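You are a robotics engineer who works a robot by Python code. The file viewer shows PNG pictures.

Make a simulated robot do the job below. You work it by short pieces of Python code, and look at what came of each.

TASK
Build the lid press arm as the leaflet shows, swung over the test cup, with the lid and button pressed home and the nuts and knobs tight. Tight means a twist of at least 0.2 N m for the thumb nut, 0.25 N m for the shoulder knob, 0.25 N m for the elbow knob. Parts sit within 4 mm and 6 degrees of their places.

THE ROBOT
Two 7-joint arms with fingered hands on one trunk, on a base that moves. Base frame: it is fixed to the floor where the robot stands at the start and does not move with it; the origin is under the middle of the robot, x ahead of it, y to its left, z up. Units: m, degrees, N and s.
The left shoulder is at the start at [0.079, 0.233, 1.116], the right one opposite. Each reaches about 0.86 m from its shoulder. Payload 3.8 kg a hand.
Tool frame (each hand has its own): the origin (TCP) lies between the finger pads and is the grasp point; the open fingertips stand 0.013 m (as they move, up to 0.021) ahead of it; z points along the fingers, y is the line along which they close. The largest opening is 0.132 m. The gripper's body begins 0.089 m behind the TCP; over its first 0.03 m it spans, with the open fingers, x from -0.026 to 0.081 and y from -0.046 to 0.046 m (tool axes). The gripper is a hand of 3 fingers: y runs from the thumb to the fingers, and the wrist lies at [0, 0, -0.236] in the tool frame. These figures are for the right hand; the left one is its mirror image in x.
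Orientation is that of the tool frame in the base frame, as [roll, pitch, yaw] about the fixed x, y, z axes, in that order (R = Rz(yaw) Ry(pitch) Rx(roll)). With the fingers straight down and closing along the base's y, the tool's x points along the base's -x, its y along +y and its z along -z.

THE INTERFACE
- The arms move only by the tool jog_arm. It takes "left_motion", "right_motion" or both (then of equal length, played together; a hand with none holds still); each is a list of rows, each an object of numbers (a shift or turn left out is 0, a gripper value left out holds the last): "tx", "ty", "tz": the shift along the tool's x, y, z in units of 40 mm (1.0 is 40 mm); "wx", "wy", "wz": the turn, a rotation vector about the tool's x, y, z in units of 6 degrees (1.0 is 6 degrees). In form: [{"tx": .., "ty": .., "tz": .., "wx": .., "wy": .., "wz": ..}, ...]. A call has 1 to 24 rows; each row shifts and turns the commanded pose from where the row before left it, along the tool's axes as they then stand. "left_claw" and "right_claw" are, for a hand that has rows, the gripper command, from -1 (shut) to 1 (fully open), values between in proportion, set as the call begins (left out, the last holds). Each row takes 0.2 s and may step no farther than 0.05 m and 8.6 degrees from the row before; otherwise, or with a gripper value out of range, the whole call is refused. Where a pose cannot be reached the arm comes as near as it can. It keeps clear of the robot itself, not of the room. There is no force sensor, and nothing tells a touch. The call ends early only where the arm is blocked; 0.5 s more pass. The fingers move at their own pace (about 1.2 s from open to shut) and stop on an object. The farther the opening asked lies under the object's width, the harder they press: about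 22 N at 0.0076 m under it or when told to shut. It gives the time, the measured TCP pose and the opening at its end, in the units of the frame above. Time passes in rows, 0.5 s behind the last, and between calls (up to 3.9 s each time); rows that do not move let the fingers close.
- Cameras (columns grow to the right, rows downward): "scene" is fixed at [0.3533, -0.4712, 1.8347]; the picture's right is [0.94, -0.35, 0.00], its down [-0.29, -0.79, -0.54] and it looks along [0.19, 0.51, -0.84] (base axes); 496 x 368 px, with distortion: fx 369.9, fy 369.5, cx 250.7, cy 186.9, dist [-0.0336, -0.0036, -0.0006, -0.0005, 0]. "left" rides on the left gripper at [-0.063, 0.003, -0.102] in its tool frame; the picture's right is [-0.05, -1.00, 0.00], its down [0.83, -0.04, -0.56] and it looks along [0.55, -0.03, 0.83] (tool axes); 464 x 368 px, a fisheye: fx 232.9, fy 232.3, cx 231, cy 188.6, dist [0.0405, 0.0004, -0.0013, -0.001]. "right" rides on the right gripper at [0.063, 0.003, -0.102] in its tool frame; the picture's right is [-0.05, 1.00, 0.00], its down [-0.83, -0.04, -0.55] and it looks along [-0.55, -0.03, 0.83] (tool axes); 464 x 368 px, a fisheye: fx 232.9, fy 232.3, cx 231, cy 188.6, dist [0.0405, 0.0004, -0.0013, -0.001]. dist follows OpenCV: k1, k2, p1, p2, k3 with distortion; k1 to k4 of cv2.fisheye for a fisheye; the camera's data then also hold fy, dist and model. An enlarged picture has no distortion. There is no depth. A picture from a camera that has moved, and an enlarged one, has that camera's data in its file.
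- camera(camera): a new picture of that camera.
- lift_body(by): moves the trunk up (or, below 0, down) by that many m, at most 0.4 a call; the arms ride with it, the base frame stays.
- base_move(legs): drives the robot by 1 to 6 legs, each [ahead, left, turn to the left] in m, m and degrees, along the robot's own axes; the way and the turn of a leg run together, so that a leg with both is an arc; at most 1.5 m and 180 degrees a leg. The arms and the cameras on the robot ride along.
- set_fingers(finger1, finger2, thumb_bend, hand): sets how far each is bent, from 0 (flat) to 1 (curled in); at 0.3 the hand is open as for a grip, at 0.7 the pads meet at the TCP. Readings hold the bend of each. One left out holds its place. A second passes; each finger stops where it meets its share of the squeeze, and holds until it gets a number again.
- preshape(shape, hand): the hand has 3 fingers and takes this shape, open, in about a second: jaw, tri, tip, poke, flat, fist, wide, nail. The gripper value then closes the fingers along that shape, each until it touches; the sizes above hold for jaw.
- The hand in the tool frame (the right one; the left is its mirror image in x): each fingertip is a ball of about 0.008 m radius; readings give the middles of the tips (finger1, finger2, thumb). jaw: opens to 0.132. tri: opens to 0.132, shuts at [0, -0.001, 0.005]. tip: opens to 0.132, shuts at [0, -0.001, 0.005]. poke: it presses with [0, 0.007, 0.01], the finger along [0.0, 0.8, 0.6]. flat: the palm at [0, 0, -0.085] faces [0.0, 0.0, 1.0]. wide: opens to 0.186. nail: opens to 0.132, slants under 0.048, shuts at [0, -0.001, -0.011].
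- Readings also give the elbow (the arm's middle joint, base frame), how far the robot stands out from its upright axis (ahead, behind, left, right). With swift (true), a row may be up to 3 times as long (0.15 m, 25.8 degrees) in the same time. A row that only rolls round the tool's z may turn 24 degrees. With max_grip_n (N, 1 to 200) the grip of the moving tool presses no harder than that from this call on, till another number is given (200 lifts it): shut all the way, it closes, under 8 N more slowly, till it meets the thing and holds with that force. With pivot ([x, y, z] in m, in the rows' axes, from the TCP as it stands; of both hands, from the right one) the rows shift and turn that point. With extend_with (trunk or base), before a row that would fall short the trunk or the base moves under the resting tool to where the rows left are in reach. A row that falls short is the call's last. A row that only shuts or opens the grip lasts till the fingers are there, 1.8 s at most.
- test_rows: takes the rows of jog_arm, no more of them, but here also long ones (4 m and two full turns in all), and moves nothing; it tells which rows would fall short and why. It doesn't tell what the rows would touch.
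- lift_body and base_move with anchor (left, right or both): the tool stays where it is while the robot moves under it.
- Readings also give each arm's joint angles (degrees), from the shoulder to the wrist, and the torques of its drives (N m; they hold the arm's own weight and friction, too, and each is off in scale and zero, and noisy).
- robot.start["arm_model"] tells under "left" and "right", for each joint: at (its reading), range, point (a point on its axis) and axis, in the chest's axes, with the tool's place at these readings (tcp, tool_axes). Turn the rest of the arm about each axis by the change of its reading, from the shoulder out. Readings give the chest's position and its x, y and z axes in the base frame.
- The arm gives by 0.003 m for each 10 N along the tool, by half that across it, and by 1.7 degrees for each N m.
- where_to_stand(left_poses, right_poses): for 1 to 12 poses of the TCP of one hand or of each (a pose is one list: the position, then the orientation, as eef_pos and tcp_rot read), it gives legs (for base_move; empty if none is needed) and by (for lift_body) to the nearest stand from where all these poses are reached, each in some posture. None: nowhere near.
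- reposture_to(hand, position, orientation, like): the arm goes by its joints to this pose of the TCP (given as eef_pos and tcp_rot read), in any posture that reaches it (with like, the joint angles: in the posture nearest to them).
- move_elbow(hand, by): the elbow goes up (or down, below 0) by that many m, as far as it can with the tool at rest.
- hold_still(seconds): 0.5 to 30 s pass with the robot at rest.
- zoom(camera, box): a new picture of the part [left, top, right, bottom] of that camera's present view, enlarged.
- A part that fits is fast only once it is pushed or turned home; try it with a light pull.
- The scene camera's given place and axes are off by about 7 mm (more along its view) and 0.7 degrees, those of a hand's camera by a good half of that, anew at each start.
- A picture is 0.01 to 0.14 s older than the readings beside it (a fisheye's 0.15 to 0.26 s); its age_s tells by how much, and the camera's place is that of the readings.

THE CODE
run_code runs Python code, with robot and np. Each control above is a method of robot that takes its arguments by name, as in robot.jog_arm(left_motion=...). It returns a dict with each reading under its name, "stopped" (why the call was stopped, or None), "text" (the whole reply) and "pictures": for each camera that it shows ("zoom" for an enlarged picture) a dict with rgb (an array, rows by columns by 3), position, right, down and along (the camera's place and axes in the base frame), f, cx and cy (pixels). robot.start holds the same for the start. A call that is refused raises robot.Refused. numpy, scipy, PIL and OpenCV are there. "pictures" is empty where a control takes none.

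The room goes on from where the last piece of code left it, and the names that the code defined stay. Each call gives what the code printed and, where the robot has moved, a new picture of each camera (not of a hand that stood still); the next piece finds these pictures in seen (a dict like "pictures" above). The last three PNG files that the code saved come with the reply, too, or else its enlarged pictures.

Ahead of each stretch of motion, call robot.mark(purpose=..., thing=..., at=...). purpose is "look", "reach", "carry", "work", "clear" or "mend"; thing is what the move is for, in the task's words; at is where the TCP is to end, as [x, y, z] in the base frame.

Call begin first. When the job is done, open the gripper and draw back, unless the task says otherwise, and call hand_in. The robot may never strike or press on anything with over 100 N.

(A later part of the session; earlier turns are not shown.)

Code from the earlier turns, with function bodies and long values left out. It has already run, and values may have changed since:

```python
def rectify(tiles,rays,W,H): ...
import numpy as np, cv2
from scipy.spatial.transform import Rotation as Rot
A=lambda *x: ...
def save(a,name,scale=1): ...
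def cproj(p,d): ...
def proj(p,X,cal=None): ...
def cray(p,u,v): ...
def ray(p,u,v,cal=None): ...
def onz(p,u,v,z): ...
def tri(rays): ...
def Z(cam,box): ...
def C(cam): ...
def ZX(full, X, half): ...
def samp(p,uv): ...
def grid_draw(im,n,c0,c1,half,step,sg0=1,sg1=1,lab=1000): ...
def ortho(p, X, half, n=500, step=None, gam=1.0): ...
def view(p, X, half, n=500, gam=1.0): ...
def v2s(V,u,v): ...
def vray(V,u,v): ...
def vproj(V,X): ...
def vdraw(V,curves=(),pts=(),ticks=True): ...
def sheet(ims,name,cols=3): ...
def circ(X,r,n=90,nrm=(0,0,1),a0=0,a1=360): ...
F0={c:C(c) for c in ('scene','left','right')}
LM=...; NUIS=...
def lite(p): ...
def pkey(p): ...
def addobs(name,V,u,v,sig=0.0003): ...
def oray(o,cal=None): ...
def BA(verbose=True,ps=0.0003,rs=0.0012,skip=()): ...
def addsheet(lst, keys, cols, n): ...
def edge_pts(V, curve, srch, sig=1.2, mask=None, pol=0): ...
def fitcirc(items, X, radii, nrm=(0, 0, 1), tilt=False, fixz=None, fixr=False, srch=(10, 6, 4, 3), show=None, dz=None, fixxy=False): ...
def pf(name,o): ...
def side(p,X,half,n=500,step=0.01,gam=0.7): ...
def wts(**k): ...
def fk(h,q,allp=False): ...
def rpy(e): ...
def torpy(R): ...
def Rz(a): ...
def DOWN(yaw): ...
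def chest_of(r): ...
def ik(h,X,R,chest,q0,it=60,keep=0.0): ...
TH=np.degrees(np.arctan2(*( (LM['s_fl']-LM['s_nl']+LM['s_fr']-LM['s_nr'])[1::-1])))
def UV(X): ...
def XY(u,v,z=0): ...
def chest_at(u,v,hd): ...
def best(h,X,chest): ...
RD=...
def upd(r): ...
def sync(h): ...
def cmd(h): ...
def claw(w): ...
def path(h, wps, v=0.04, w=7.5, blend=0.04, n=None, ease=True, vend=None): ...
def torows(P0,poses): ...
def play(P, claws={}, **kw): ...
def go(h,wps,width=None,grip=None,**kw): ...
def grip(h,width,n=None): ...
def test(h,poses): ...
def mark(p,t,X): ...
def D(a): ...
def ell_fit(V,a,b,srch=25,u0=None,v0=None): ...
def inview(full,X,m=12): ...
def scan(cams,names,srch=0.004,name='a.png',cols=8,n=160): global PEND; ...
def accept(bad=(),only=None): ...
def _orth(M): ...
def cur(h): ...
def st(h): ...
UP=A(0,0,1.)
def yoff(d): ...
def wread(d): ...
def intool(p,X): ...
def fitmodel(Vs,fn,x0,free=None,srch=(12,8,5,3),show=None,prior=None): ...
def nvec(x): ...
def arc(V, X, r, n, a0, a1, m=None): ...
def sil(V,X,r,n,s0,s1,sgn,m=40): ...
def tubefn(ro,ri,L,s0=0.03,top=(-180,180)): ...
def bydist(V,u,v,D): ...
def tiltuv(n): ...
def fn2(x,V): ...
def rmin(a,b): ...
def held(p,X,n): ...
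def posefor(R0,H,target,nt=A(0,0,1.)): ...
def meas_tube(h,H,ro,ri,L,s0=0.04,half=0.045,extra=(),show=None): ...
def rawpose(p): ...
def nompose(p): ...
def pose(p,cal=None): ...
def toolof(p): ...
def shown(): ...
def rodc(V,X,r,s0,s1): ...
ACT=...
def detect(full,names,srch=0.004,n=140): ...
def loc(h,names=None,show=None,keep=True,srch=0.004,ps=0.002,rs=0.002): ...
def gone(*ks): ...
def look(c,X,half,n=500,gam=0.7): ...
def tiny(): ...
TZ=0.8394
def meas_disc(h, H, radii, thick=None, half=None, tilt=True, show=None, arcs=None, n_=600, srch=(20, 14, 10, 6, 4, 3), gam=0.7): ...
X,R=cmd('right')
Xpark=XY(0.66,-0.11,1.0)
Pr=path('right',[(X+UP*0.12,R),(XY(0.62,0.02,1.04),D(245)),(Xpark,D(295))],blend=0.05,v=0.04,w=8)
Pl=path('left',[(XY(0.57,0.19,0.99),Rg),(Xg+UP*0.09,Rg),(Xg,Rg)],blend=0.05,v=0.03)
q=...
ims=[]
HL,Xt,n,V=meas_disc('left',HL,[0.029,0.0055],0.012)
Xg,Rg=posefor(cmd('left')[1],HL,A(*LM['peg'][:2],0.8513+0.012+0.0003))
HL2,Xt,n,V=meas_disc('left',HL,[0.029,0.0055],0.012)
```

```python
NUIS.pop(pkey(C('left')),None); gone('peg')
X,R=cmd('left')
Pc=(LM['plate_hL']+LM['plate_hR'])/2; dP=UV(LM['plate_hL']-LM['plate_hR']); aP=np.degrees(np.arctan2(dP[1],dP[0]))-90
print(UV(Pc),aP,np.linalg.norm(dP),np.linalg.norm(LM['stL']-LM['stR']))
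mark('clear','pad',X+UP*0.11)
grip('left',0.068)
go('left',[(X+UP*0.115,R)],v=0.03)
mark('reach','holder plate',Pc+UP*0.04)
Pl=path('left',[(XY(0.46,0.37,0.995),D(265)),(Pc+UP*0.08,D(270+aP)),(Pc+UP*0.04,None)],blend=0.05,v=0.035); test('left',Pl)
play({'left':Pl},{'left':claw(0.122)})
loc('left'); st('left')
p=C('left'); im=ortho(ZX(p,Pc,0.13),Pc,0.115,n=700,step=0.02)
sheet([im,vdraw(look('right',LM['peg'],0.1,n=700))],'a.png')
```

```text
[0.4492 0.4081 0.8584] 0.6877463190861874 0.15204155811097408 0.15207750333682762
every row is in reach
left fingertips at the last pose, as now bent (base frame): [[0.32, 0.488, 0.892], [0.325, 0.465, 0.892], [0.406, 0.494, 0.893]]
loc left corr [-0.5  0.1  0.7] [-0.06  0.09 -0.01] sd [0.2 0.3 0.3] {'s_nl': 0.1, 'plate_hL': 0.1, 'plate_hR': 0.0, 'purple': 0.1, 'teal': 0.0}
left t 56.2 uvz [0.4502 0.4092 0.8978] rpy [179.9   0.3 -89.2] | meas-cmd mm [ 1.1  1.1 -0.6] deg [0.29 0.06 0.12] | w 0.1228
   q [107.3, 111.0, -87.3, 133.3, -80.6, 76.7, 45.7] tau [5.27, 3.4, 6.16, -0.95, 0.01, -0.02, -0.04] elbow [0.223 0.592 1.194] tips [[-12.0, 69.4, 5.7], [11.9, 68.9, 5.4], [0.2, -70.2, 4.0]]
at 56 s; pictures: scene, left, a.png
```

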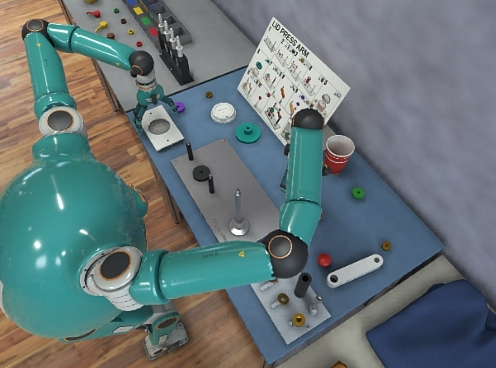

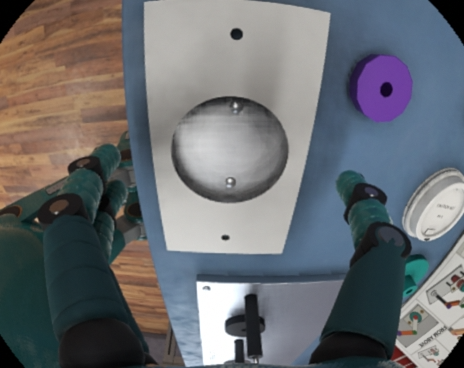

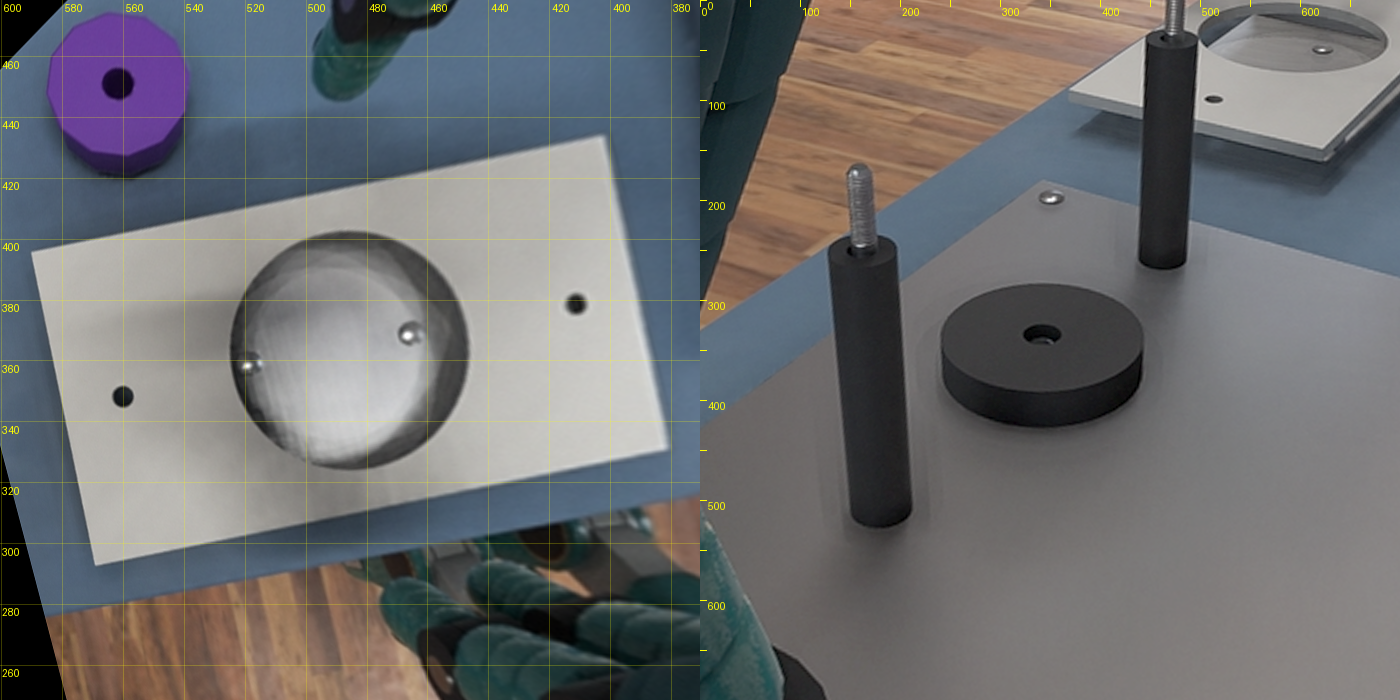

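```python
ims=[]
E=Pc+XY(0.0525,-0.05)
for c,X,h in (('right',E,0.04),('scene',Pc+XY(0.0,-0.09),0.06),('scene',Pc+XY(-0.05,0),0.06)):
    ims.append(side(ZX(C(c),X,h*1.3),X,h,n=450))
sheet(ims,'a.png')
```

```text
at 56 s; pictures: a.png
```

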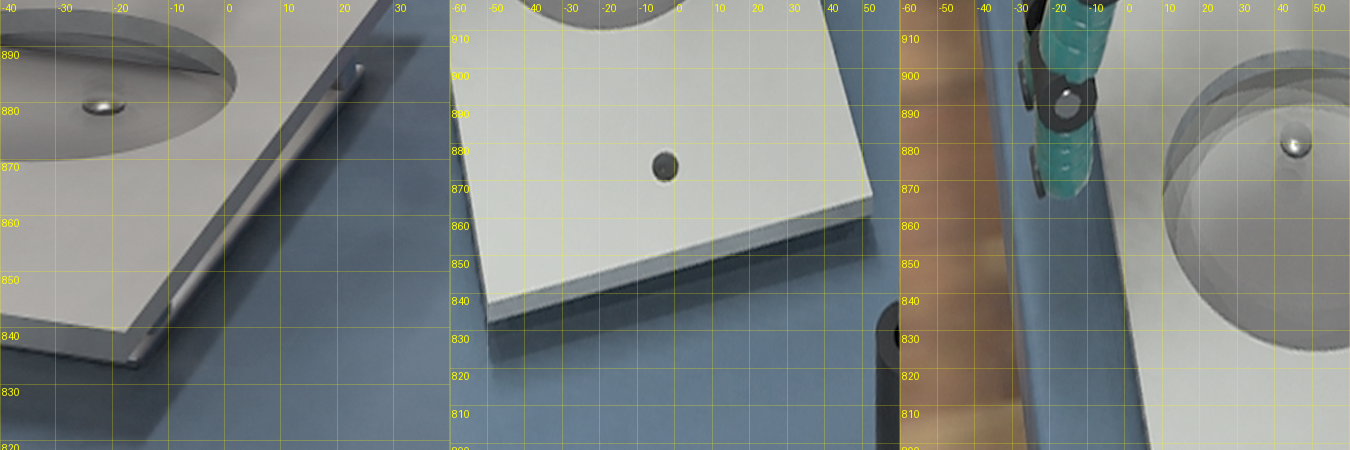

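```python
tiny(); sync('left')
Rg=D(270+aP); Xg=Pc+UP*0.0025+Rg[:,1]*0.0004
mark('reach','holder plate',Xg)
go('left',[(Xg,Rg)],v=0.012,width=0.118)
loc('left',['s_nl','s_fl','s_nr','plate_hL','plate_hR','purple','teal']); st('left'); print(intool(C('left'),Pc))
```

```text
loc left corr [ 0.6 -0.7  0.7] [ 0.2   0.08 -0.1 ] sd [0.2 0.2 0.2] {'s_nl': 0.1, 'plate_hL': 0.2, 'plate_hR': 0.1, 'purple': 0.3, 'teal': 0.1}
left t 57.9 uvz [0.4483 0.407  0.8598] rpy [-180.    -0.2  -89.3] | meas-cmd mm [-0.5 -1.1 -1. ] deg [-0.18 -0.04 -0.03] | w 0.1178
   q [102.4, 109.5, -89.8, 133.9, -85.7, 70.4, 47.2] tau [5.95, 3.65, 6.3, -0.3, -0.11, -0.02, 0.02] elbow [0.229 0.593 1.193] tips [[-11.9, 68.5, 4.8], [12.9, 67.2, 5.3], [0.0, -67.9, 3.7]]
[-1.1398 -0.882   1.4582]
at 58 s; pictures: scene, left
```

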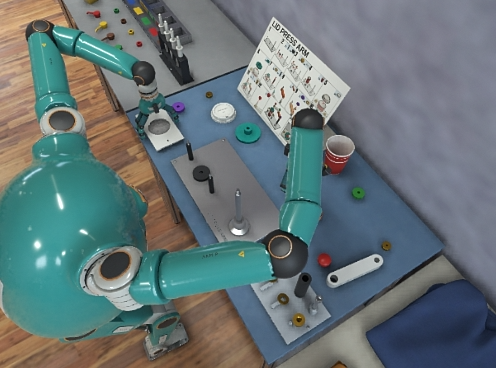

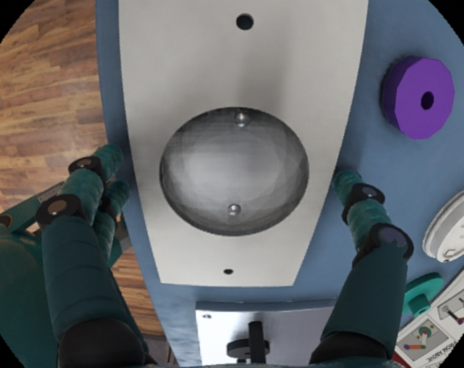

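```python
gone('plate_hL','plate_hR')
grip('left',0,16); st('left')
X,R=cmd('left'); mark('carry','holder plate',X+UP*0.04)
go('left',[(X+UP*0.04,R)],v=0.01); st('left')
def platefn(x,V):
    Rp=Rot.from_rotvec(x[3:6]).as_matrix()@RP0; n=Rp[:,2]
    return [arc(V,x[:3],x[6],n,-180,180)]+[arc(V,x[:3]+s*0.076*Rp[:,1],0.0035,n,-180,180) for s in (1,-1)]
def meas_plate(HP,show=None,free=[1,1,1,1,1,1,1]):
    global RP0
    p=C('left'); T,R=toolof(p); Xc=T+R@HP[0]; RP0=R@HP[1]
    cs=[Xc,Xc+0.076*RP0[:,1],Xc-0.076*RP0[:,1]]
    Vs=[view(ZX(p,c,h*1.2),c,h,n=500,gam=0.8) for c,h in zip(cs,(0.05,0.015,0.015))]
    fn=lambda x,V:[platefn(x,V)[[i for i in range(3) if Vs[i] is V][0]]]
    x,m=fitmodel(Vs,fn,[*Xc,0,0,0,0.0392],free=free,srch=(40,25,15,8,5,3),show=show)
    Rp=Rot.from_rotvec(x[3:6]).as_matrix()@RP0
    print('plate',UV(x[:3]),'rpy',torpy(Rz(-TH)@Rp).round(2),'r',x[6],'med',m)
    HP=(R.T@(x[:3]-T),R.T@Rp); print('  in tool',HP[0]*1000)
    return HP,x[:3],Rp
HP=(A(-0.0011,-0.0005,0.0015),D(270+aP).T@Rz(TH+aP))
ims=[]; HP,_,_=meas_plate(HP,ims); sheet(ims,'a.png')
```

```text
left t 59.2 uvz [0.4486 0.4071 0.8603] rpy [-179.8   -0.1  -89.3] | meas-cmd mm [-0.2 -1.  -0.5] deg [-0.12 -0.17 -0.02] | w 0.0999
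   q [102.4, 109.3, -89.7, 134.0, -85.9, 70.6, 47.4] tau [5.4, 5.26, 5.94, -0.64, 0.02, 0.02, 0.03] elbow [0.231 0.594 1.193] tips [[-11.2, 56.6, 5.3], [12.5, 56.4, 5.3], [-0.5, -59.8, 4.4]]
left t 60.9 uvz [0.4488 0.4079 0.8997] rpy [-179.8   -0.2  -89.2] | meas-cmd mm [ 0.  -0.2 -1.1] deg [-0.21 -0.17  0.13] | w 0.0987
   q [105.8, 111.5, -85.0, 133.6, -79.7, 76.8, 45.5] tau [5.97, 4.01, 6.34, -1.21, -0.03, 0.0, -0.04] elbow [0.221 0.59  1.198] tips [[-11.2, 56.6, 5.3], [12.5, 56.4, 5.3], [-0.5, -59.8, 4.4]]
plate [0.4493 0.4092 0.8985] rpy [-0.23  0.    0.75] r 0.039245071244729646 med 0.39161292178072915
  in tool [-1.2902 -0.5489  1.224 ]
at 61 s; pictures: scene, left, a.png
```

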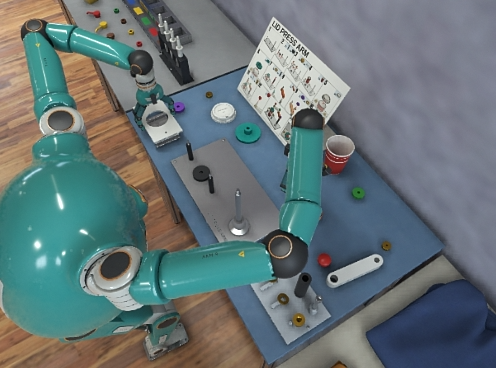

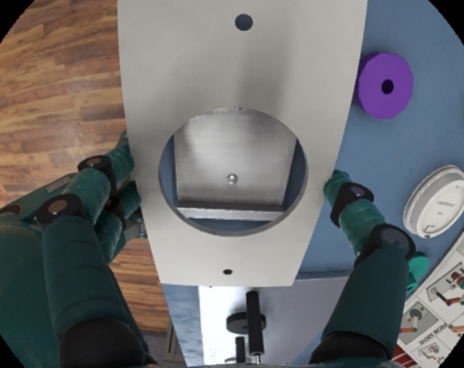

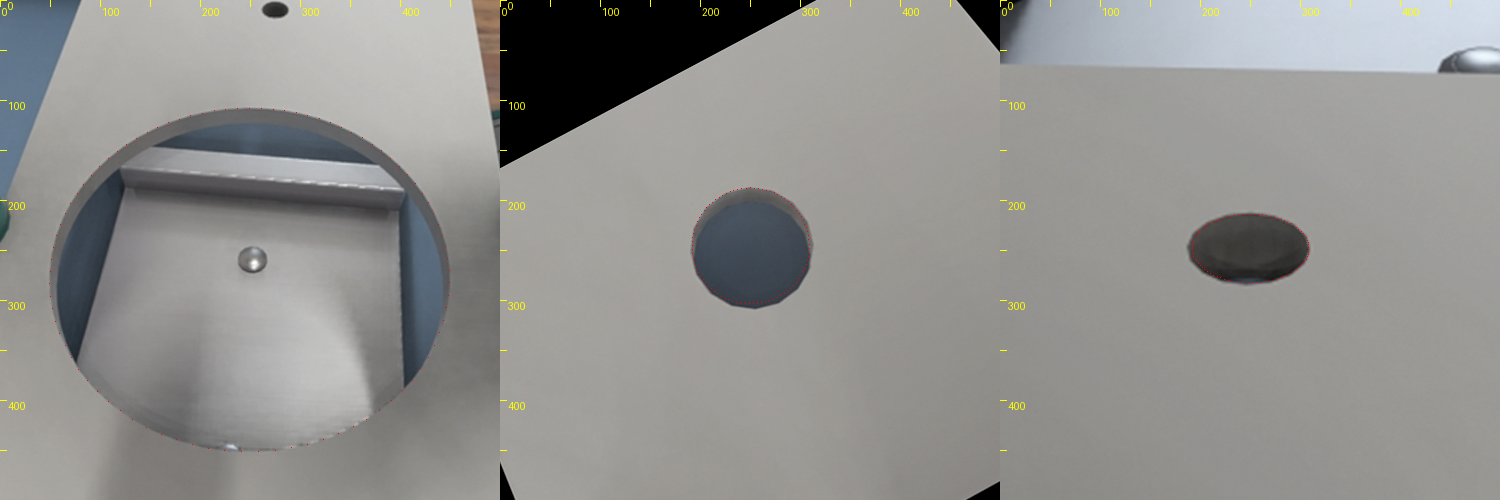

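```python
loc('left',['s_nl','s_fl','s_nr','s_fr','purple','teal','stL','stR'])
sync('left')
Sc=(LM['stL']+LM['stR'])/2; dS=UV(LM['stL']-LM['stR']); aS=np.degrees(np.arctan2(dS[1],dS[0]))-90; print(aS)
def plate_pose(HP,z):
    R=Rz(TH+aS)@HP[1].T; return A(Sc[0],Sc[1],z)-R@HP[0],R
Xg,Rg=plate_pose(HP,Sc[2]+0.005+0.008)
mark('carry','holder plate',Xg)
X,R=cmd('left')
go('left',[(A(X[0],X[1],0.99),R),(A(Xg[0],Xg[1],0.99),Rg),(Xg,Rg)],blend=0.03,v=0.03)
loc('left',['s_nl','s_fl','s_nr','s_fr','t1','purple','teal','orH','green','whS','whB','w1']); loc('right'); st('left')
HP,Xp,Rp=meas_plate(HP); hs=[Xp+s*0.076*Rp[:,1] for s in (1,-1)]
print(UV(hs[0]-LM['stL'])*1000,UV(hs[1]-LM['stR'])*1000)
ims=[]
for c in ('left','right','scene'):
    for k,h_ in zip(('stL','stR'),hs):
        ims.append(vdraw(look(c,LM[k],0.025,n=330),[circ(h_,0.0036),circ(LM[k],0.002)]))
sheet(ims[0::2]+ims[1::2],'a.png')
```

```text
loc left corr [ 0.  -0.4 -0.8] [ 0.04  0.03 -0.06] sd [0.4 0.4 0.7] {'purple': 0.0, 'teal': 0.0}
-0.2461822345898952
loc left corr [-0.6 -0.7  1.3] [0.1  0.06 0.11] sd [0.3 0.3 0.3] {'s_fl': 0.3, 's_nr': 0.2, 's_fr': 0.2, 'teal': 0.2, 'green': 0.3, 'whB': 0.1, 'w1': 0.1}
loc right corr [ 3.2 -0.3  0.1] [-0.05 -0.01  0.  ] sd [0.3 0.2 0.2] {'s_fl': 0.2, 's_nr': 0.0, 's_fr': 0.1, 't1': 0.1, 'purple': 0.1, 'green': 0.1, 'orH': 0.0, 'teal': 0.1, 'w1': 0.0}
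left t 64.3 uvz [0.4844 0.1453 0.9631] rpy [-179.9    0.2  -90.1] | meas-cmd mm [-0.5 -0.9  1.4] deg [0.22 0.08 0.05] | w 0.0986
   q [121.9, 62.4, -76.7, 123.2, -72.9, 87.1, 87.4] tau [11.46, 4.08, 6.49, -1.24, -0.1, -0.11, -0.11] elbow [0.445 0.439 1.204] tips [[-11.2, 56.6, 5.3], [12.5, 56.4, 5.3], [-0.3, -58.8, 5.1]]
plate [0.4852 0.1468 0.959 ] rpy [-2.09 -0.05 -0.21] r 0.03801612360776946 med 0.6904104498678498
  in tool [-1.5155 -0.766   4.1336]
[-0.3361 -0.7197  8.8159] [-0.2568 -0.5414 14.1988]
at 64 s; pictures: scene, left, a.png
```

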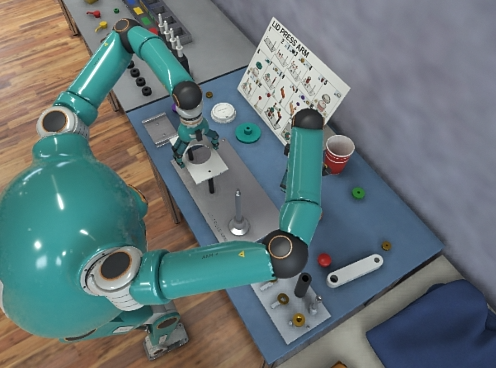

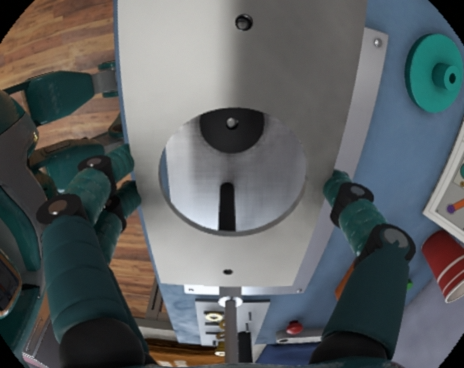

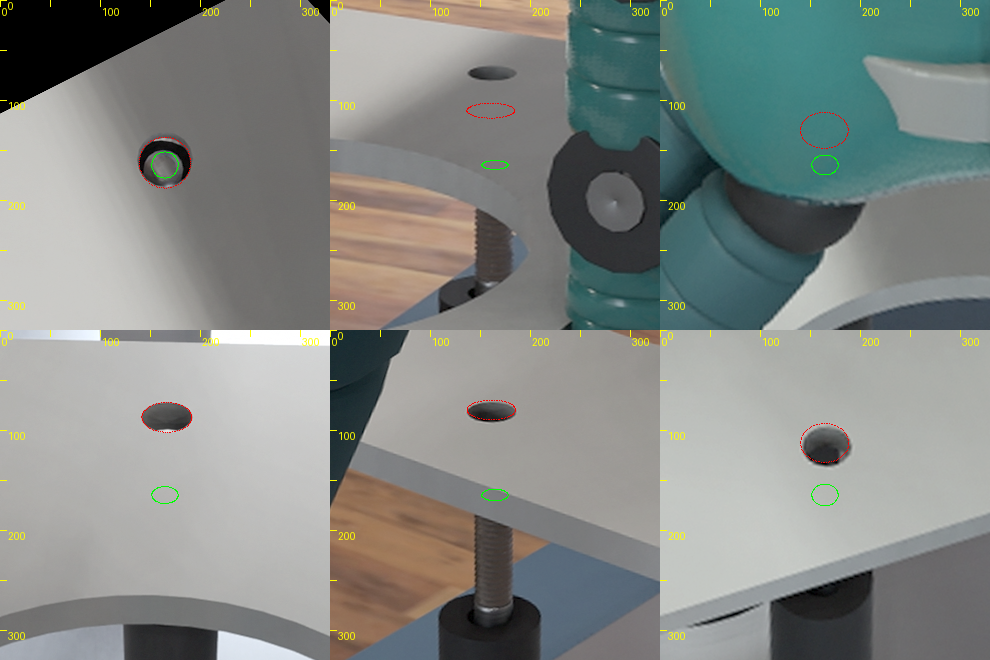

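```python
hs=[]
for k,pk in (('stL',dict(left=(165,161),right=(162,73))),('stR',dict(left=(166,87),right=(161,81),scene=(167,116)))):
    X_,e=tri([vray(look(c,LM[k],0.025,n=330),*uv) for c,uv in pk.items()]); hs.append(X_); print(k,UV(X_-LM[k])*1000,e)
off=(hs[0]+hs[1])/2-Sc
sync('left'); X,R=cmd('left')
X1=X-A(off[0],off[1],0)
mark('carry','holder plate',X1-UP*(off[2]+0.015))
go('left',[(X1-UP*(off[2]-0.008),R),(X1-UP*(off[2]+0.003),R)],v=0.004,blend=0.002); st('left')
sheet([vdraw(look(c,LM[k],0.025,n=330)) for c,k in (('left','stL'),('left','stR'),('right','stL'),('right','stR'))],'a.png',4)
```

```text
stL [-0.2316 -1.1792 14.7697] [0.36, 0.36]
stR [-0.0728 -0.9202 13.9419] [0.12, 0.19, 0.19]
left t 66.1 uvz [0.485  0.1468 0.945 ] rpy [-179.9    0.   -90.2] | meas-cmd mm [ 0.4  0.5 -0.8] deg [-0.19 -0.05 -0.09] | w 0.0984
   q [120.5, 62.3, -78.8, 124.3, -75.3, 84.9, 87.7] tau [12.03, 4.24, 7.23, -0.96, 0.12, 0.06, -0.03] elbow [0.444 0.446 1.199] tips [[-11.2, 56.6, 5.3], [12.5, 56.4, 5.3], [-0.3, -58.8, 5.1]]
at 66 s; pictures: scene, left, a.png
```

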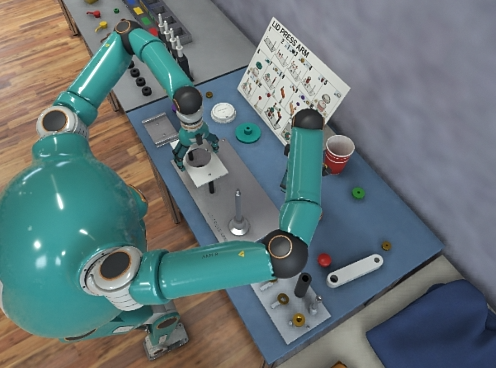

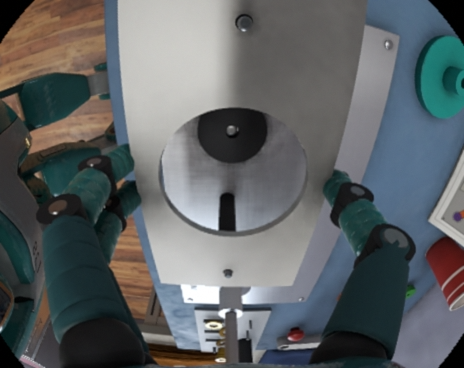

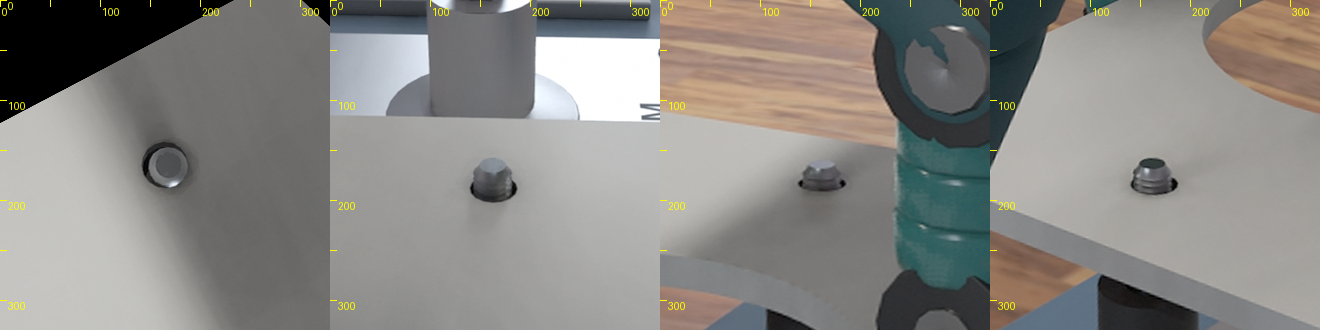

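```python
X,R=cmd('left')
go('left',[(X-UP*0.0128,R)],v=0.005); st('left')
a=[vdraw(look('right',LM[k]-UP*0.01,0.03,n=330)) for k in ('stL','stR')]
S=C('scene')
print('block base',UV(onz(S,190,80,0.84)),UV(onz(S,178,85,0.84)))
X_,e=tri([ray(F0['left'],92,12),ray(F0['left'],92,12)][:1]+[ray(F0['scene'],196,68)]); 
a.append(vdraw(look('scene',XY(0.68,0.6,0.9),0.15,n=500)))
sheet(a,'a.png')
```

```text
left t 67.4 uvz [0.4843 0.1467 0.9318] rpy [-179.8    0.1  -90.2] | meas-cmd mm [-0.3  0.4 -1.2] deg [-0.13 -0.13 -0.05] | w 0.0984
   q [119.2, 61.9, -79.5, 124.7, -77.2, 83.9, 88.2] tau [10.96, 3.48, 6.42, -0.8, 0.08, -0.08, -0.01] elbow [0.445 0.439 1.194] tips [[-11.2, 56.6, 5.3], [12.5, 56.4, 5.3], [-0.3, -58.8, 5.1]]
block base [0.6596 0.5951 0.84  ] [0.6056 0.5926 0.84  ]
at 67 s; pictures: scene, left, a.png
```

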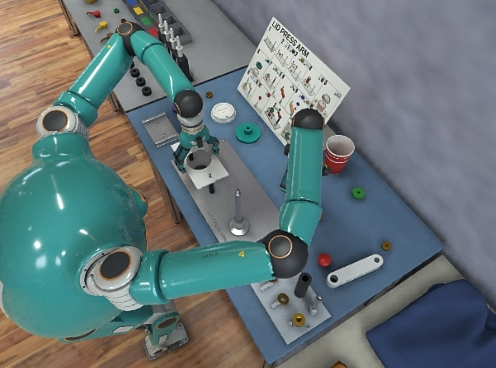

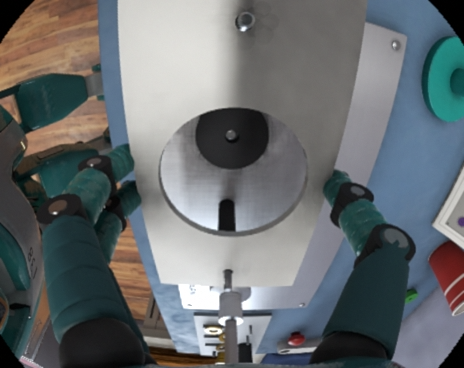

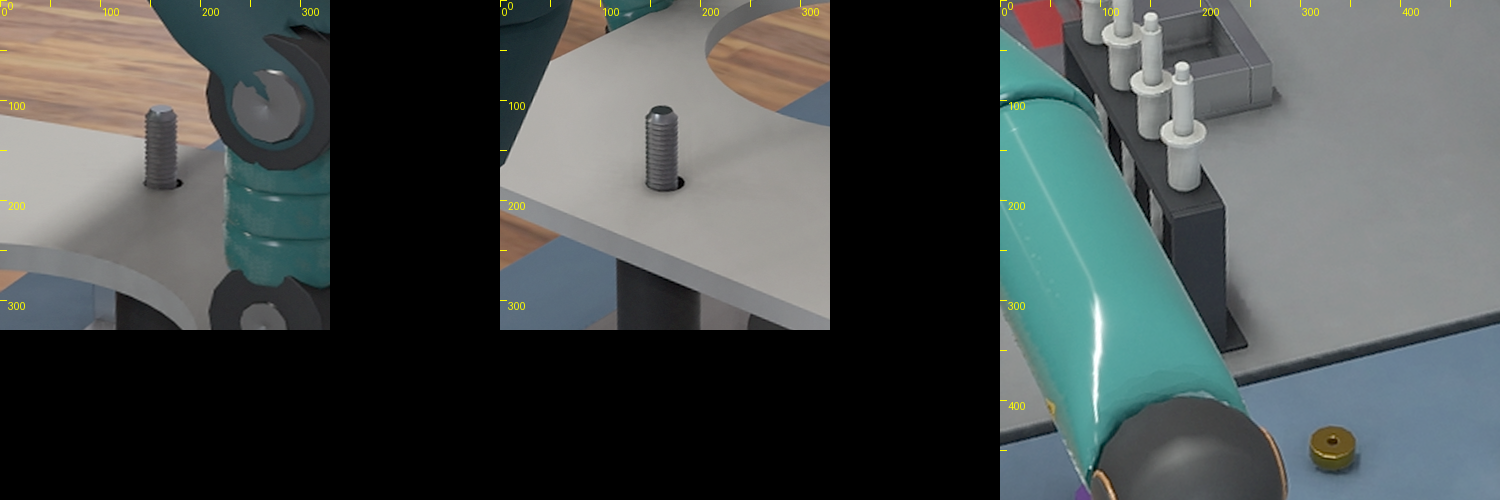

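```python
X,R=cmd('left')
mark('clear','holder plate',X+UP*0.05)
grip('left',0.118)
Rn=D(315); Xn=LM['nutL']+UP*0.03-Rn[:,1]*yoff(0.026)
mark('reach','thumb nut',Xn)
P1=path('left',[(X+UP*0.045,R)],v=0.02,ease=False); play({'left':P1})
Pl=path('left',[(XY(0.56,0.27,1.0),D(290)),(Xn+UP*0.08,Rn),(Xn,Rn)],blend=0.05,v=0.04); test('left',Pl)
play({'left':Pl},{'left':claw(0.04)})
ACT+=['nutL']
loc('left'); st('left')
ims=[]; V=look('left',LM['nutL'],0.022)
def poly12(x,r,a,n=UP):
    t=np.radians(a+np.linspace(0,360,121)); ph=((np.degrees(t)-a+15)%30)-15; rr=r/np.cos(np.radians(ph))
    e1=A(1,0,0)-n*n[0]; e1/=np.linalg.norm(e1); e2=np.cross(n,e1)
    return x+rr[:,None]*(np.cos(t)[:,None]*e1+np.sin(t)[:,None]*e2)
sheet([vdraw(V,[circ(LM['nutL'],0.013),circ(LM['nutL'],0.0034),circ(A(*LM['nutL'][:2],TZ),0.013)])],'a.png'); print(UV(LM['nutL']))
```

```text
every row is in reach
left fingertips at the last pose, as now bent (base frame): [[0.534, 0.544, 0.877], [0.554, 0.53, 0.877], [0.62, 0.649, 0.878]]
loc left corr [0.1 0.1 0.7] [-0.03 -0.02  0.02] sd [0.4 0.2 0.3] {'s_fl': 0.1, 'purple': 0.1, 'nutL': 0.1}
left t 72.9 uvz [0.6861 0.4736 0.8832] rpy [179.9  -0.1 -45.2] | meas-cmd mm [ 2.7  1.  -0.4] deg [-0.12  0.03 -0.21] | w 0.0406
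   q [104.4, 77.2, -84.2, 69.6, -78.1, 82.9, 59.8] tau [12.53, 7.47, 6.54, -0.62, -0.09, -0.06, 0.04] elbow [0.39  0.522 1.149] tips [[-12.3, 28.0, 3.6], [11.8, 26.5, 4.2], [0.0, -29.1, 3.4]]
[0.6824 0.4716 0.8536]
at 73 s; pictures: scene, left, a.png
```

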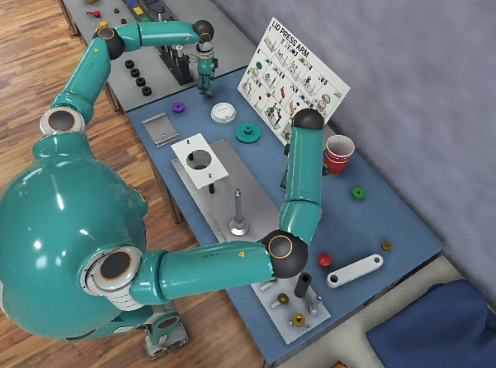

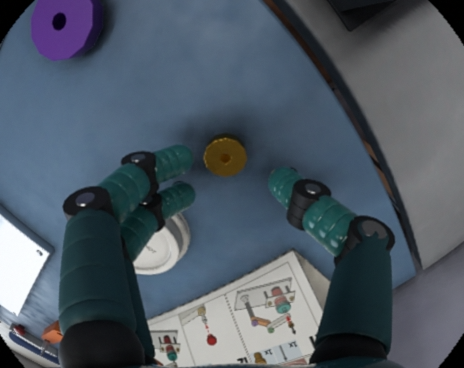

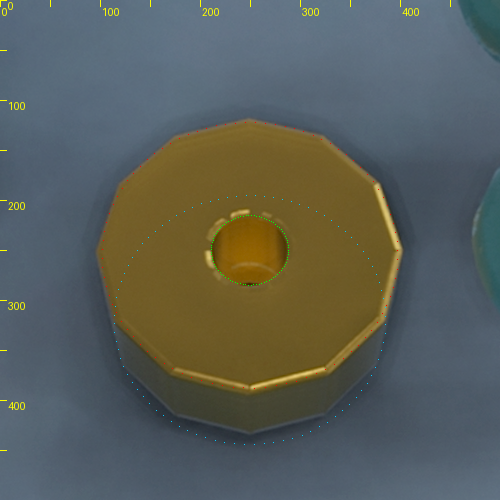

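```python
tiny(); sync('left')
Xn=A(*LM['nutL'][:2],TZ+0.0138)-Rn[:,1]*yoff(0.026)
mark('reach','thumb nut',Xn)
go('left',[(Xn+UP*0.015,Rn),(Xn,Rn)],v=0.01,width=0.036,blend=0.005)
loc('left',['s_fl','purple','nutL','teal']); st('left'); print(intool(C('left'),LM['nutL']),yoff(0.026))
```

```text
loc left corr [0.5 0.8 1.4] [ 0.04 -0.02  0.  ] sd [0.3 0.2 0.3] {'s_fl': 0.1, 'purple': 0.1, 'nutL': 0.1}
left t 74.4 uvz [0.6825 0.4709 0.8546] rpy [-180.    -0.1  -44.7] | meas-cmd mm [-0.9 -1.7  1.4] deg [-0.04 -0.07  0.29] | w 0.0372
   q [101.4, 76.8, -84.4, 71.0, -78.7, 79.3, 61.2] tau [10.75, 5.95, 5.54, -0.85, -0.02, -0.19, -0.05] elbow [0.391 0.522 1.14 ] tips [[-12.0, 24.7, 5.3], [12.3, 26.3, 5.4], [0.2, -27.4, 3.8]]
[-0.5869 -0.4018  0.8998] 0.0014831560301929562
at 74 s; pictures: scene, left
```

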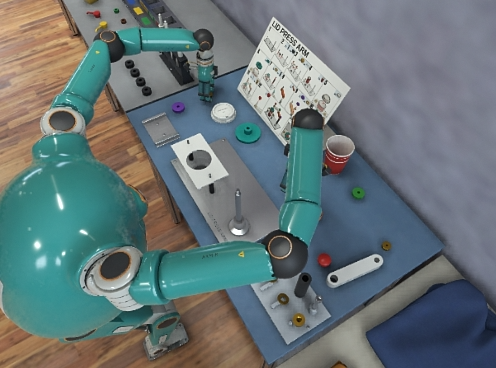

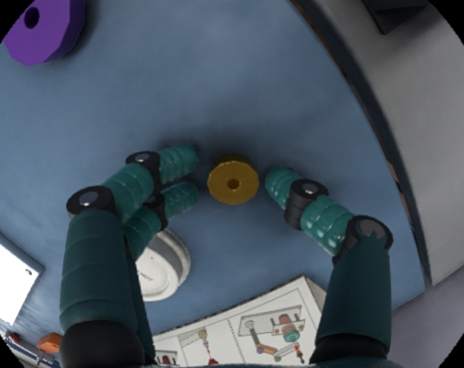

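```python
gone('nutL'); sync('left')
grip('left',0,12); st('left')
X,R=cmd('left')
HN=(A(0,0.0015,0.0009),A(0,0,-1.))
Xg,Rg=posefor(D(350),HN,LM['stL']+UP*(0.014+0.014))
mark('carry','thumb nut',Xg)
Pl=path('left',[(X+UP*0.13,R),(Xg+UP*0.03,Rg),(Xg,Rg)],blend=0.06,v=0.035); test('left',Pl)
play({'left':Pl})
loc('left'); loc('right'); st('left'); print([l for l in RD['text'].split('\n') if 'allow' in l])
def meas_poly(h,H,rf,rh,thick,show=None,half=None,tilt=True,arcs=((-180,180),),extra=[]):
    p=C(h); T,R=toolof(p); X=T+R@H[0]; n=R@H[1]; half=half or rf*1.7
    V=view(ZX(p,X,half*1.15),X,half,n=500,gam=0.7)
    def fn(x,V):
        n=nvec(x); P=poly12(x[:3],rf,np.degrees(x[5]),n)
        return [P,arc(V,x[:3],rh,n,-180,180)]
    best=None
    for a in (0,10,20):
        x,m=fitmodel([V],fn,[*X,n[0]/n[2],n[1]/n[2],np.radians(a)],free=[1,1,1,tilt,tilt,1],srch=(22,14,10,6,4,3))
        if best is None or m<best[1]: best=(x,m)
    x,m=best
    if show is not None: show.append(vdraw(V,fn(x,V)))
    n=nvec(x); print('top',UV(x[:3]),'tilt',tiltuv(n),'med %.2f'%m,'ang %.1f'%(np.degrees(x[5])%30))
    H=held(p,x[:3],n); print('  in tool',(H[0]*1000).round(1),H[1].round(3))
    return H,x[:3],n,V
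ims=[]; HN,Xt,n,V=meas_poly('left',HN,0.013,0.0034,0.012,show=ims); print('off',UV(Xt-LM['stL'])*1000)
for c in ('right','scene'): ims.append(vdraw(look(c,LM['stL']+UP*0.015,0.03),[circ(Xt,0.013,nrm=n),circ(LM['stL'],0.002)]))
sheet(ims,'a.png')
```

```text
left t 75.1 uvz [0.6818 0.4715 0.8538] rpy [-179.8   -0.2  -44.7] | meas-cmd mm [-0.7  0.6 -0.8] deg [ 0.05 -0.14 -0.01] | w 0.0263
   q [101.4, 77.0, -84.4, 71.3, -78.8, 79.2, 61.4] tau [10.15, 6.93, 5.17, -0.1, 0.14, 0.07, 0.05] elbow [0.391 0.522 1.14 ] tips [[-12.0, 19.0, 5.3], [12.2, 20.5, 5.0], [-0.3, -21.7, 3.8]]
every row is in reach
left fingertips at the last pose, as now bent (base frame): [[0.42, 0.294, 0.968], [0.444, 0.294, 0.968], [0.432, 0.334, 0.969]]
loc left corr [-0.8 -0.6  3.5] [0.03 0.08 0.06] sd [0.2 0.2 0.2] {'s_nl': 0.1, 's_fl': 0.2, 's_fr': 0.1, 'purple': 0.1, 'whS': 0.1, 'teal': 0.1, 'stR': 0.1}
loc right corr [ 2.8 -0.4 -1.5] [-0.    0.03  0.01] sd [0.2 0.2 0.1] {'s_fl': 0.1, 's_nr': 0.1, 's_fr': 0.1, 't1': 0.2, 'purple': 0.0, 'green': 0.1, 'orH': 0.1, 'teal': 0.1, 'w1': 0.0, 'stR': 0.1, 'stL': 0.1}
left t 78.6 uvz [0.4831 0.2278 0.9762] rpy [179.9   0.1 -10. ] | meas-cmd mm [-3.   2.9 -0.1] deg [-0.05  0.11  0.02] | w 0.0198
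   q [125.2, 78.9, -81.7, 127.9, -69.4, 85.9, 155.5] tau [9.47, 1.44, 6.02, -1.96, -0.04, -0.08, -0.06] elbow [0.382 0.509 1.221] tips [[-11.8, 17.0, 5.0], [12.6, 16.7, 4.6], [0.6, -18.4, 3.9]]
["left joints allow a turn about the tool's z of: [330.0, -20.0]"]
top [0.4814 0.2259 0.9755] tilt [-0.96 -1.43] med 0.42 ang 19.6
  in tool [-1.4  2.2  0.6] [-0.014  0.029 -0.999]
off [-4.4712  2.4023 28.1512]
at 79 s; pictures: scene, left, a.png
```

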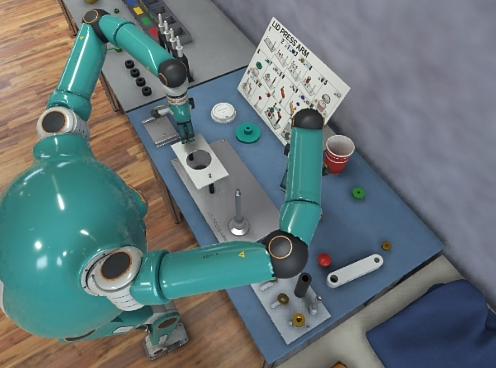

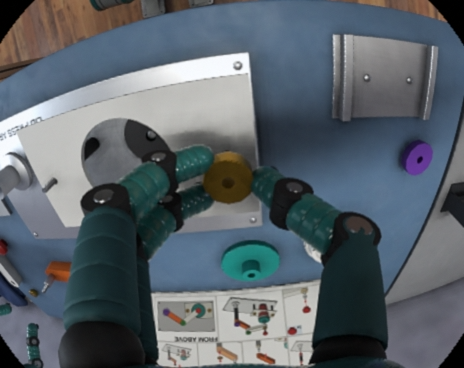

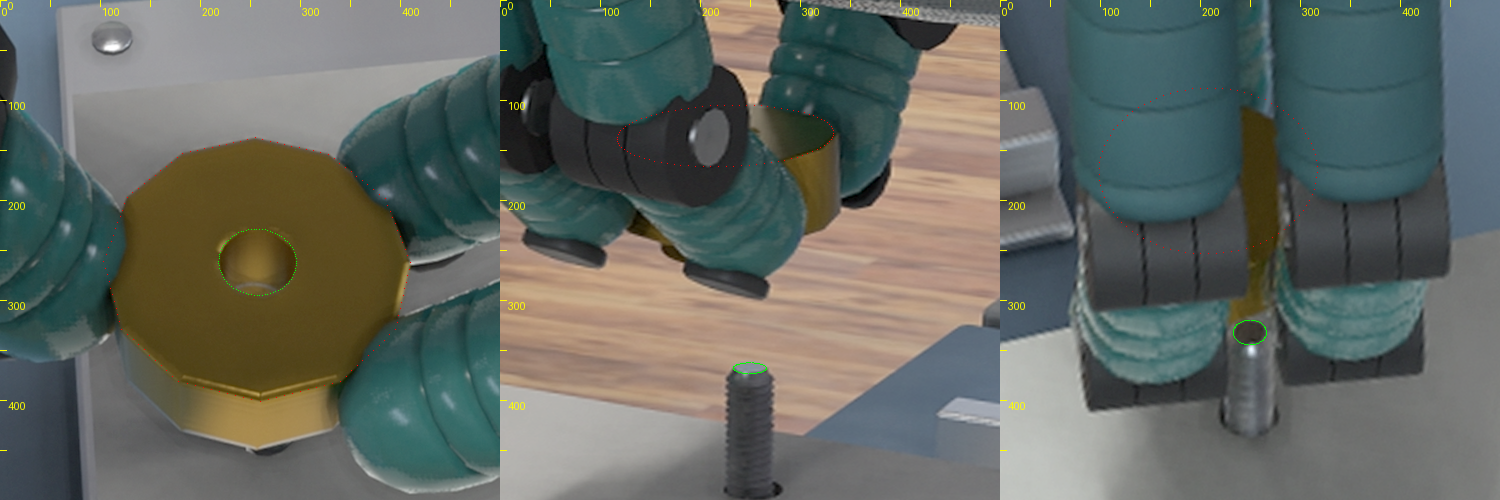

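```python
sync('left')
Xg,Rg=posefor(D(358),HN,LM['stL']+UP*(0.014+0.004))
mark('carry','thumb nut',Xg)
go('left',[(Xg+UP*0.004,Rg),(Xg,Rg)],v=0.005,blend=0.002)
LL=['s_nl','s_fl','s_fr','s_nr','purple','whS','teal','stR','orH']; LR=['s_fl','s_nr','s_fr','purple','green','orH','teal','w1','stR']
loc('left',LL); loc('right',LR); st('left')
ims=[]; HN,Xt,n,V=meas_poly('left',HN,0.013,0.0034,0.012); print('off',UV(Xt-LM['stL'])*1000)
for c in ('left','right','scene'): ims.append(vdraw(look(c,LM['stL']+UP*0.005,0.022,n=400),[circ(Xt,0.013,nrm=n),circ(LM['stL'],0.002),circ(Xt-n*0.014,0.006,nrm=n)]))
sheet(ims,'a.png')
```

```text
loc left corr [-0.2  1.3 -0.2] [ 0.07  0.05 -0.02] sd [0.2 0.2 0.2] {'s_nl': 0.1, 's_fl': 0.1, 's_fr': 0.0, 'purple': 0.0, 'teal': 0.0, 'stR': 0.0}
loc right corr [ 2.5 -0.4 -1.7] [-0.01  0.03  0.  ] sd [0.3 0.2 0.2] {'s_fl': 0.1, 's_nr': 0.1, 's_fr': 0.1, 'purple': 0.1, 'green': 0.1, 'orH': 0.0, 'teal': 0.1, 'w1': 0.0, 'stR': 0.1}
left t 80.0 uvz [0.4883 0.2254 0.9635] rpy [178.5   0.8  -2.1] | meas-cmd mm [ 1.1 -0.2 -2.5] deg [ 0.15 -0.01 -0.07] | w 0.0198
   q [123.8, 78.7, -82.5, 127.0, -70.0, 84.0, 162.1] tau [9.52, 2.15, 6.51, -1.45, -0.05, -0.15, -0.08] elbow [0.383 0.509 1.214] tips [[-11.8, 17.0, 5.0], [12.6, 16.7, 4.6], [0.6, -18.4, 3.9]]
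top [0.4869 0.2234 0.9632] tilt [1.36 0.24] med 0.43 ang 27.5
  in tool [-1.4  2.1  0.4] [ 0.01   0.021 -1.   ]
off [ 1.0522 -0.0865 15.7962]
at 80 s; pictures: scene, left, a.png
```

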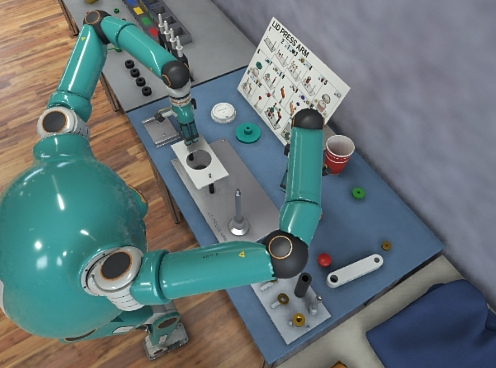

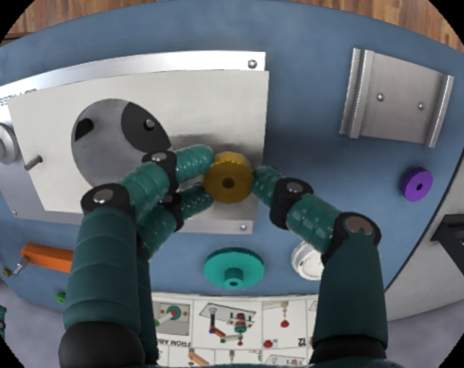

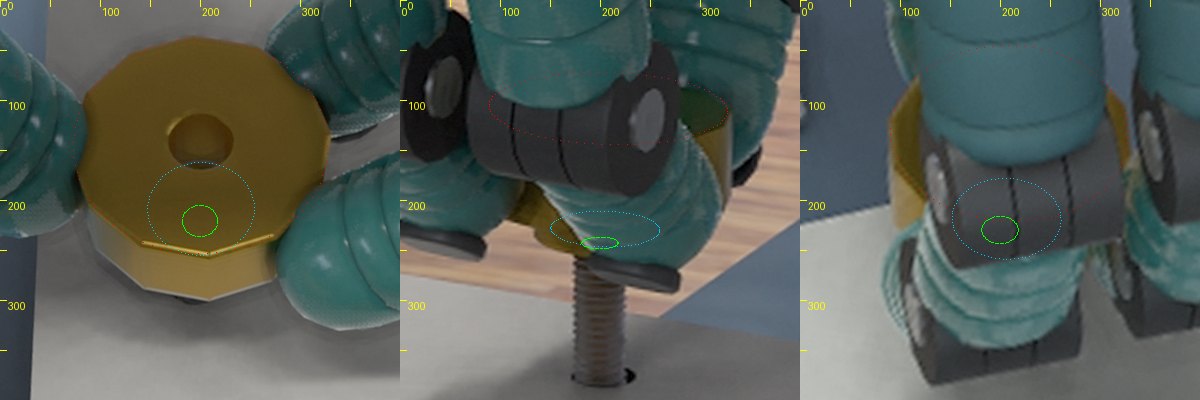

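```python
lib10=r'''
def taus(h): return A(RD[h+'_joint torques'])
def force(h,t0,t1=None):
    # outside force on the TCP (table axes) and twist about the vertical, from the change of the drive torques
    t1=taus(h) if t1 is None else t1
    T,RT,P,AX=fk(h,RD[h+'_joint angles'],True); c,Rc=chest_of(RD)
    J=np.hstack([np.cross(AX,T-P),AX]); w=1/A(.55,.55,.35,.35,.07,.07,.05)
    M=np.vstack([J*w[:,None],np.diag([1/50,1/50,1/50,1/0.1,1/0.1,1/1.])]); b=np.r_[-(t1-t0)*w,np.zeros(6)]
    x=np.linalg.lstsq(M,b,rcond=None)[0]
    return UV(Rc@x[:3]).round(1),round(float((Rc@x[3:])[2]),2)
'''
open('lib10.py','w').write(lib10); exec(lib10)
sync('left'); t0=taus('left')
HN=(HN[0],A(0,0.015,-1.)/np.hypot(0.015,1))
Xg,Rg=posefor(D(358),HN,LM['stL']+UP*(0.014-0.004))
mark('work','thumb nut',Xg)
go('left',[(Xg+UP*0.005,Rg),(Xg,Rg)],v=0.002,blend=0.001)
loc('left',LL); st('left'); print(force('left',t0))
ims=[]; HN2,Xt,n,V=meas_poly('left',HN,0.013,0.0034,0.012); print('off',UV(Xt-LM['stL'])*1000)
for c in ('left','right'): ims.append(vdraw(look(c,LM['stL']+UP*0.005,0.022,n=400),[circ(LM['stL'],0.002)]))
sheet(ims,'a.png')
```

```text
loc left corr [-0.2  0.4  1.4] [-0.06 -0.06  0.  ] sd [0.2 0.2 0.2] {'s_nl': 0.0, 's_fl': 0.2, 's_fr': 0.0, 'purple': 0.1, 'teal': 0.0, 'stR': 0.0}
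left t 81.3 uvz [0.4873 0.2253 0.9589] rpy [179.1   0.2  -2.1] | meas-cmd mm [ 0.  -0.2  1.1] deg [-0.04  0.16 -0.12] | w 0.0198
   q [123.5, 78.6, -82.7, 128.1, -71.3, 83.6, 163.2] tau [9.67, 2.8, 6.1, -1.13, 0.0, -0.06, -0.01] elbow [0.385 0.508 1.216] tips [[-11.8, 17.0, 5.0], [12.6, 16.7, 4.6], [0.6, -18.4, 3.9]]
(array([ 0.4, -0.3,  0.4]), -0.07)
top [0.4859 0.2232 0.9584] tilt [ 0.52 -0.5 ] med 0.39 ang 27.0
  in tool [-1.3  2.1  0.5] [ 0.007  0.024 -1.   ]
off [ 0.0815 -0.206  10.9652]
at 81 s; pictures: scene, left, a.png
```

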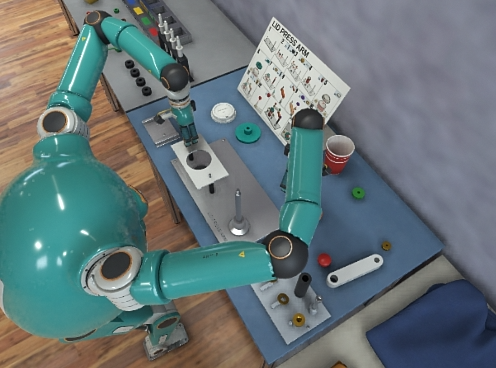

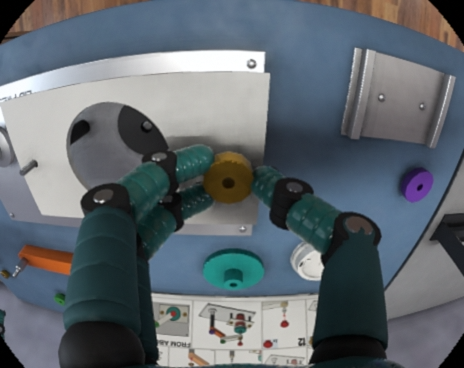

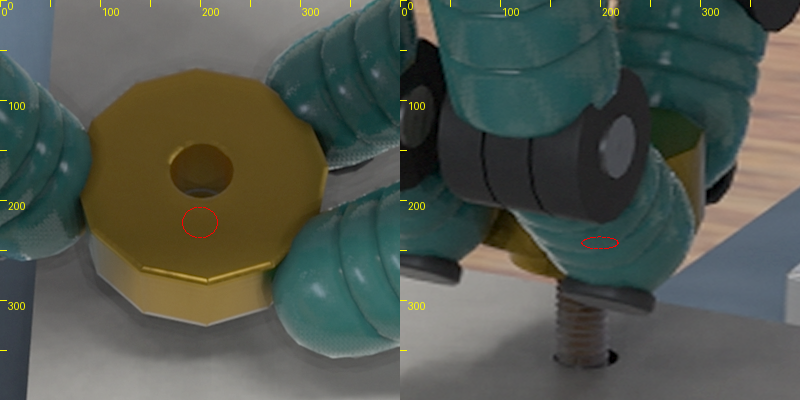

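```python
tiny()
LL=['s_nl','s_fl','s_fr','purple','teal','stR']
X,R=cmd('left')
for i in range(1,5):
    go('left',[(X-UP*0.003*i,R)],n=2,ease=False)
    loc('left',LL,keep=False); Xm,Rm=cur('left'); F=force('left',t0)
    print(i,'z cmd',cmd('left')[0][2].round(4),'true',Xm[2].round(4),F,taus('left'))
    if Xm[2]-cmd('left')[0][2]>0.003 or F[0][2]>4: break
HN2,Xt,n,V=meas_poly('left',HN,0.013,0.0034,0.012); print('off',UV(Xt-LM['stL'])*1000)
sheet([vdraw(look(c,LM['stL']-UP*0.003,0.022,n=400)) for c in ('left','right')],'a.png')
```

```text
loc left corr [-0.4  1.1  0.4] [-0.06  0.06  0.06] sd [0.2 0.2 0.2] {'s_nl': 0.0, 's_fl': 0.2, 's_fr': 0.0, 'purple': 0.0, 'teal': 0.1, 'stR': 0.1}
1 z cmd 0.9547 true 0.9555 (array([ 0.3, -0.1,  0.1]), -0.05) [ 9.73  2.04  6.37 -1.23 -0.03 -0.08 -0.03]
loc left corr [ 0.5 -0.3  1.2] [-0.09  0.02 -0.01] sd [0.2 0.2 0.2] {'s_nl': 0.1, 's_fl': 0.3, 's_fr': 0.0, 'purple': 0.1, 'teal': 0.1, 'stR': 0.1}
2 z cmd 0.9517 true 0.9523 (array([0.6, 0.4, 0.2]), -0.07) [ 9.63  1.71  6.39 -1.24  0.09 -0.16 -0.01]
loc left corr [-0.2  1.1  0.2] [ 0.04  0.02 -0.07] sd [0.3 0.3 0.3] {'s_nl': 0.0, 's_fr': 0.0, 'purple': 0.0, 'teal': 0.0}
3 z cmd 0.9487 true 0.95 (array([0.6, 0.2, 2.7]), -0.04) [ 9.19  1.95  5.27 -1.41  0.17 -0.16 -0.05]
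loc left corr [-0.4  1.1  1.4] [0.03 0.06 0.06] sd [0.2 0.2 0.2] {'s_nl': 0.1, 's_fr': 0.0, 'purple': 0.0, 'teal': 0.0, 'stR': 0.1}
4 z cmd 0.9457 true 0.9489 (array([-1.2, -1. ,  7.6]), -0.02) [ 7.38  2.85  4.04 -1.47 -0.32 -0.04 -0.07]
top [0.4867 0.2234 0.948 ] tilt [0.73 1.3 ] med 0.45 ang 8.9
  in tool [-0.3  1.6  1. ] [ 0.011 -0.006 -1.   ]
off [ 0.9191 -0.0282  0.5653]
at 84 s; pictures: scene, left, a.png
```

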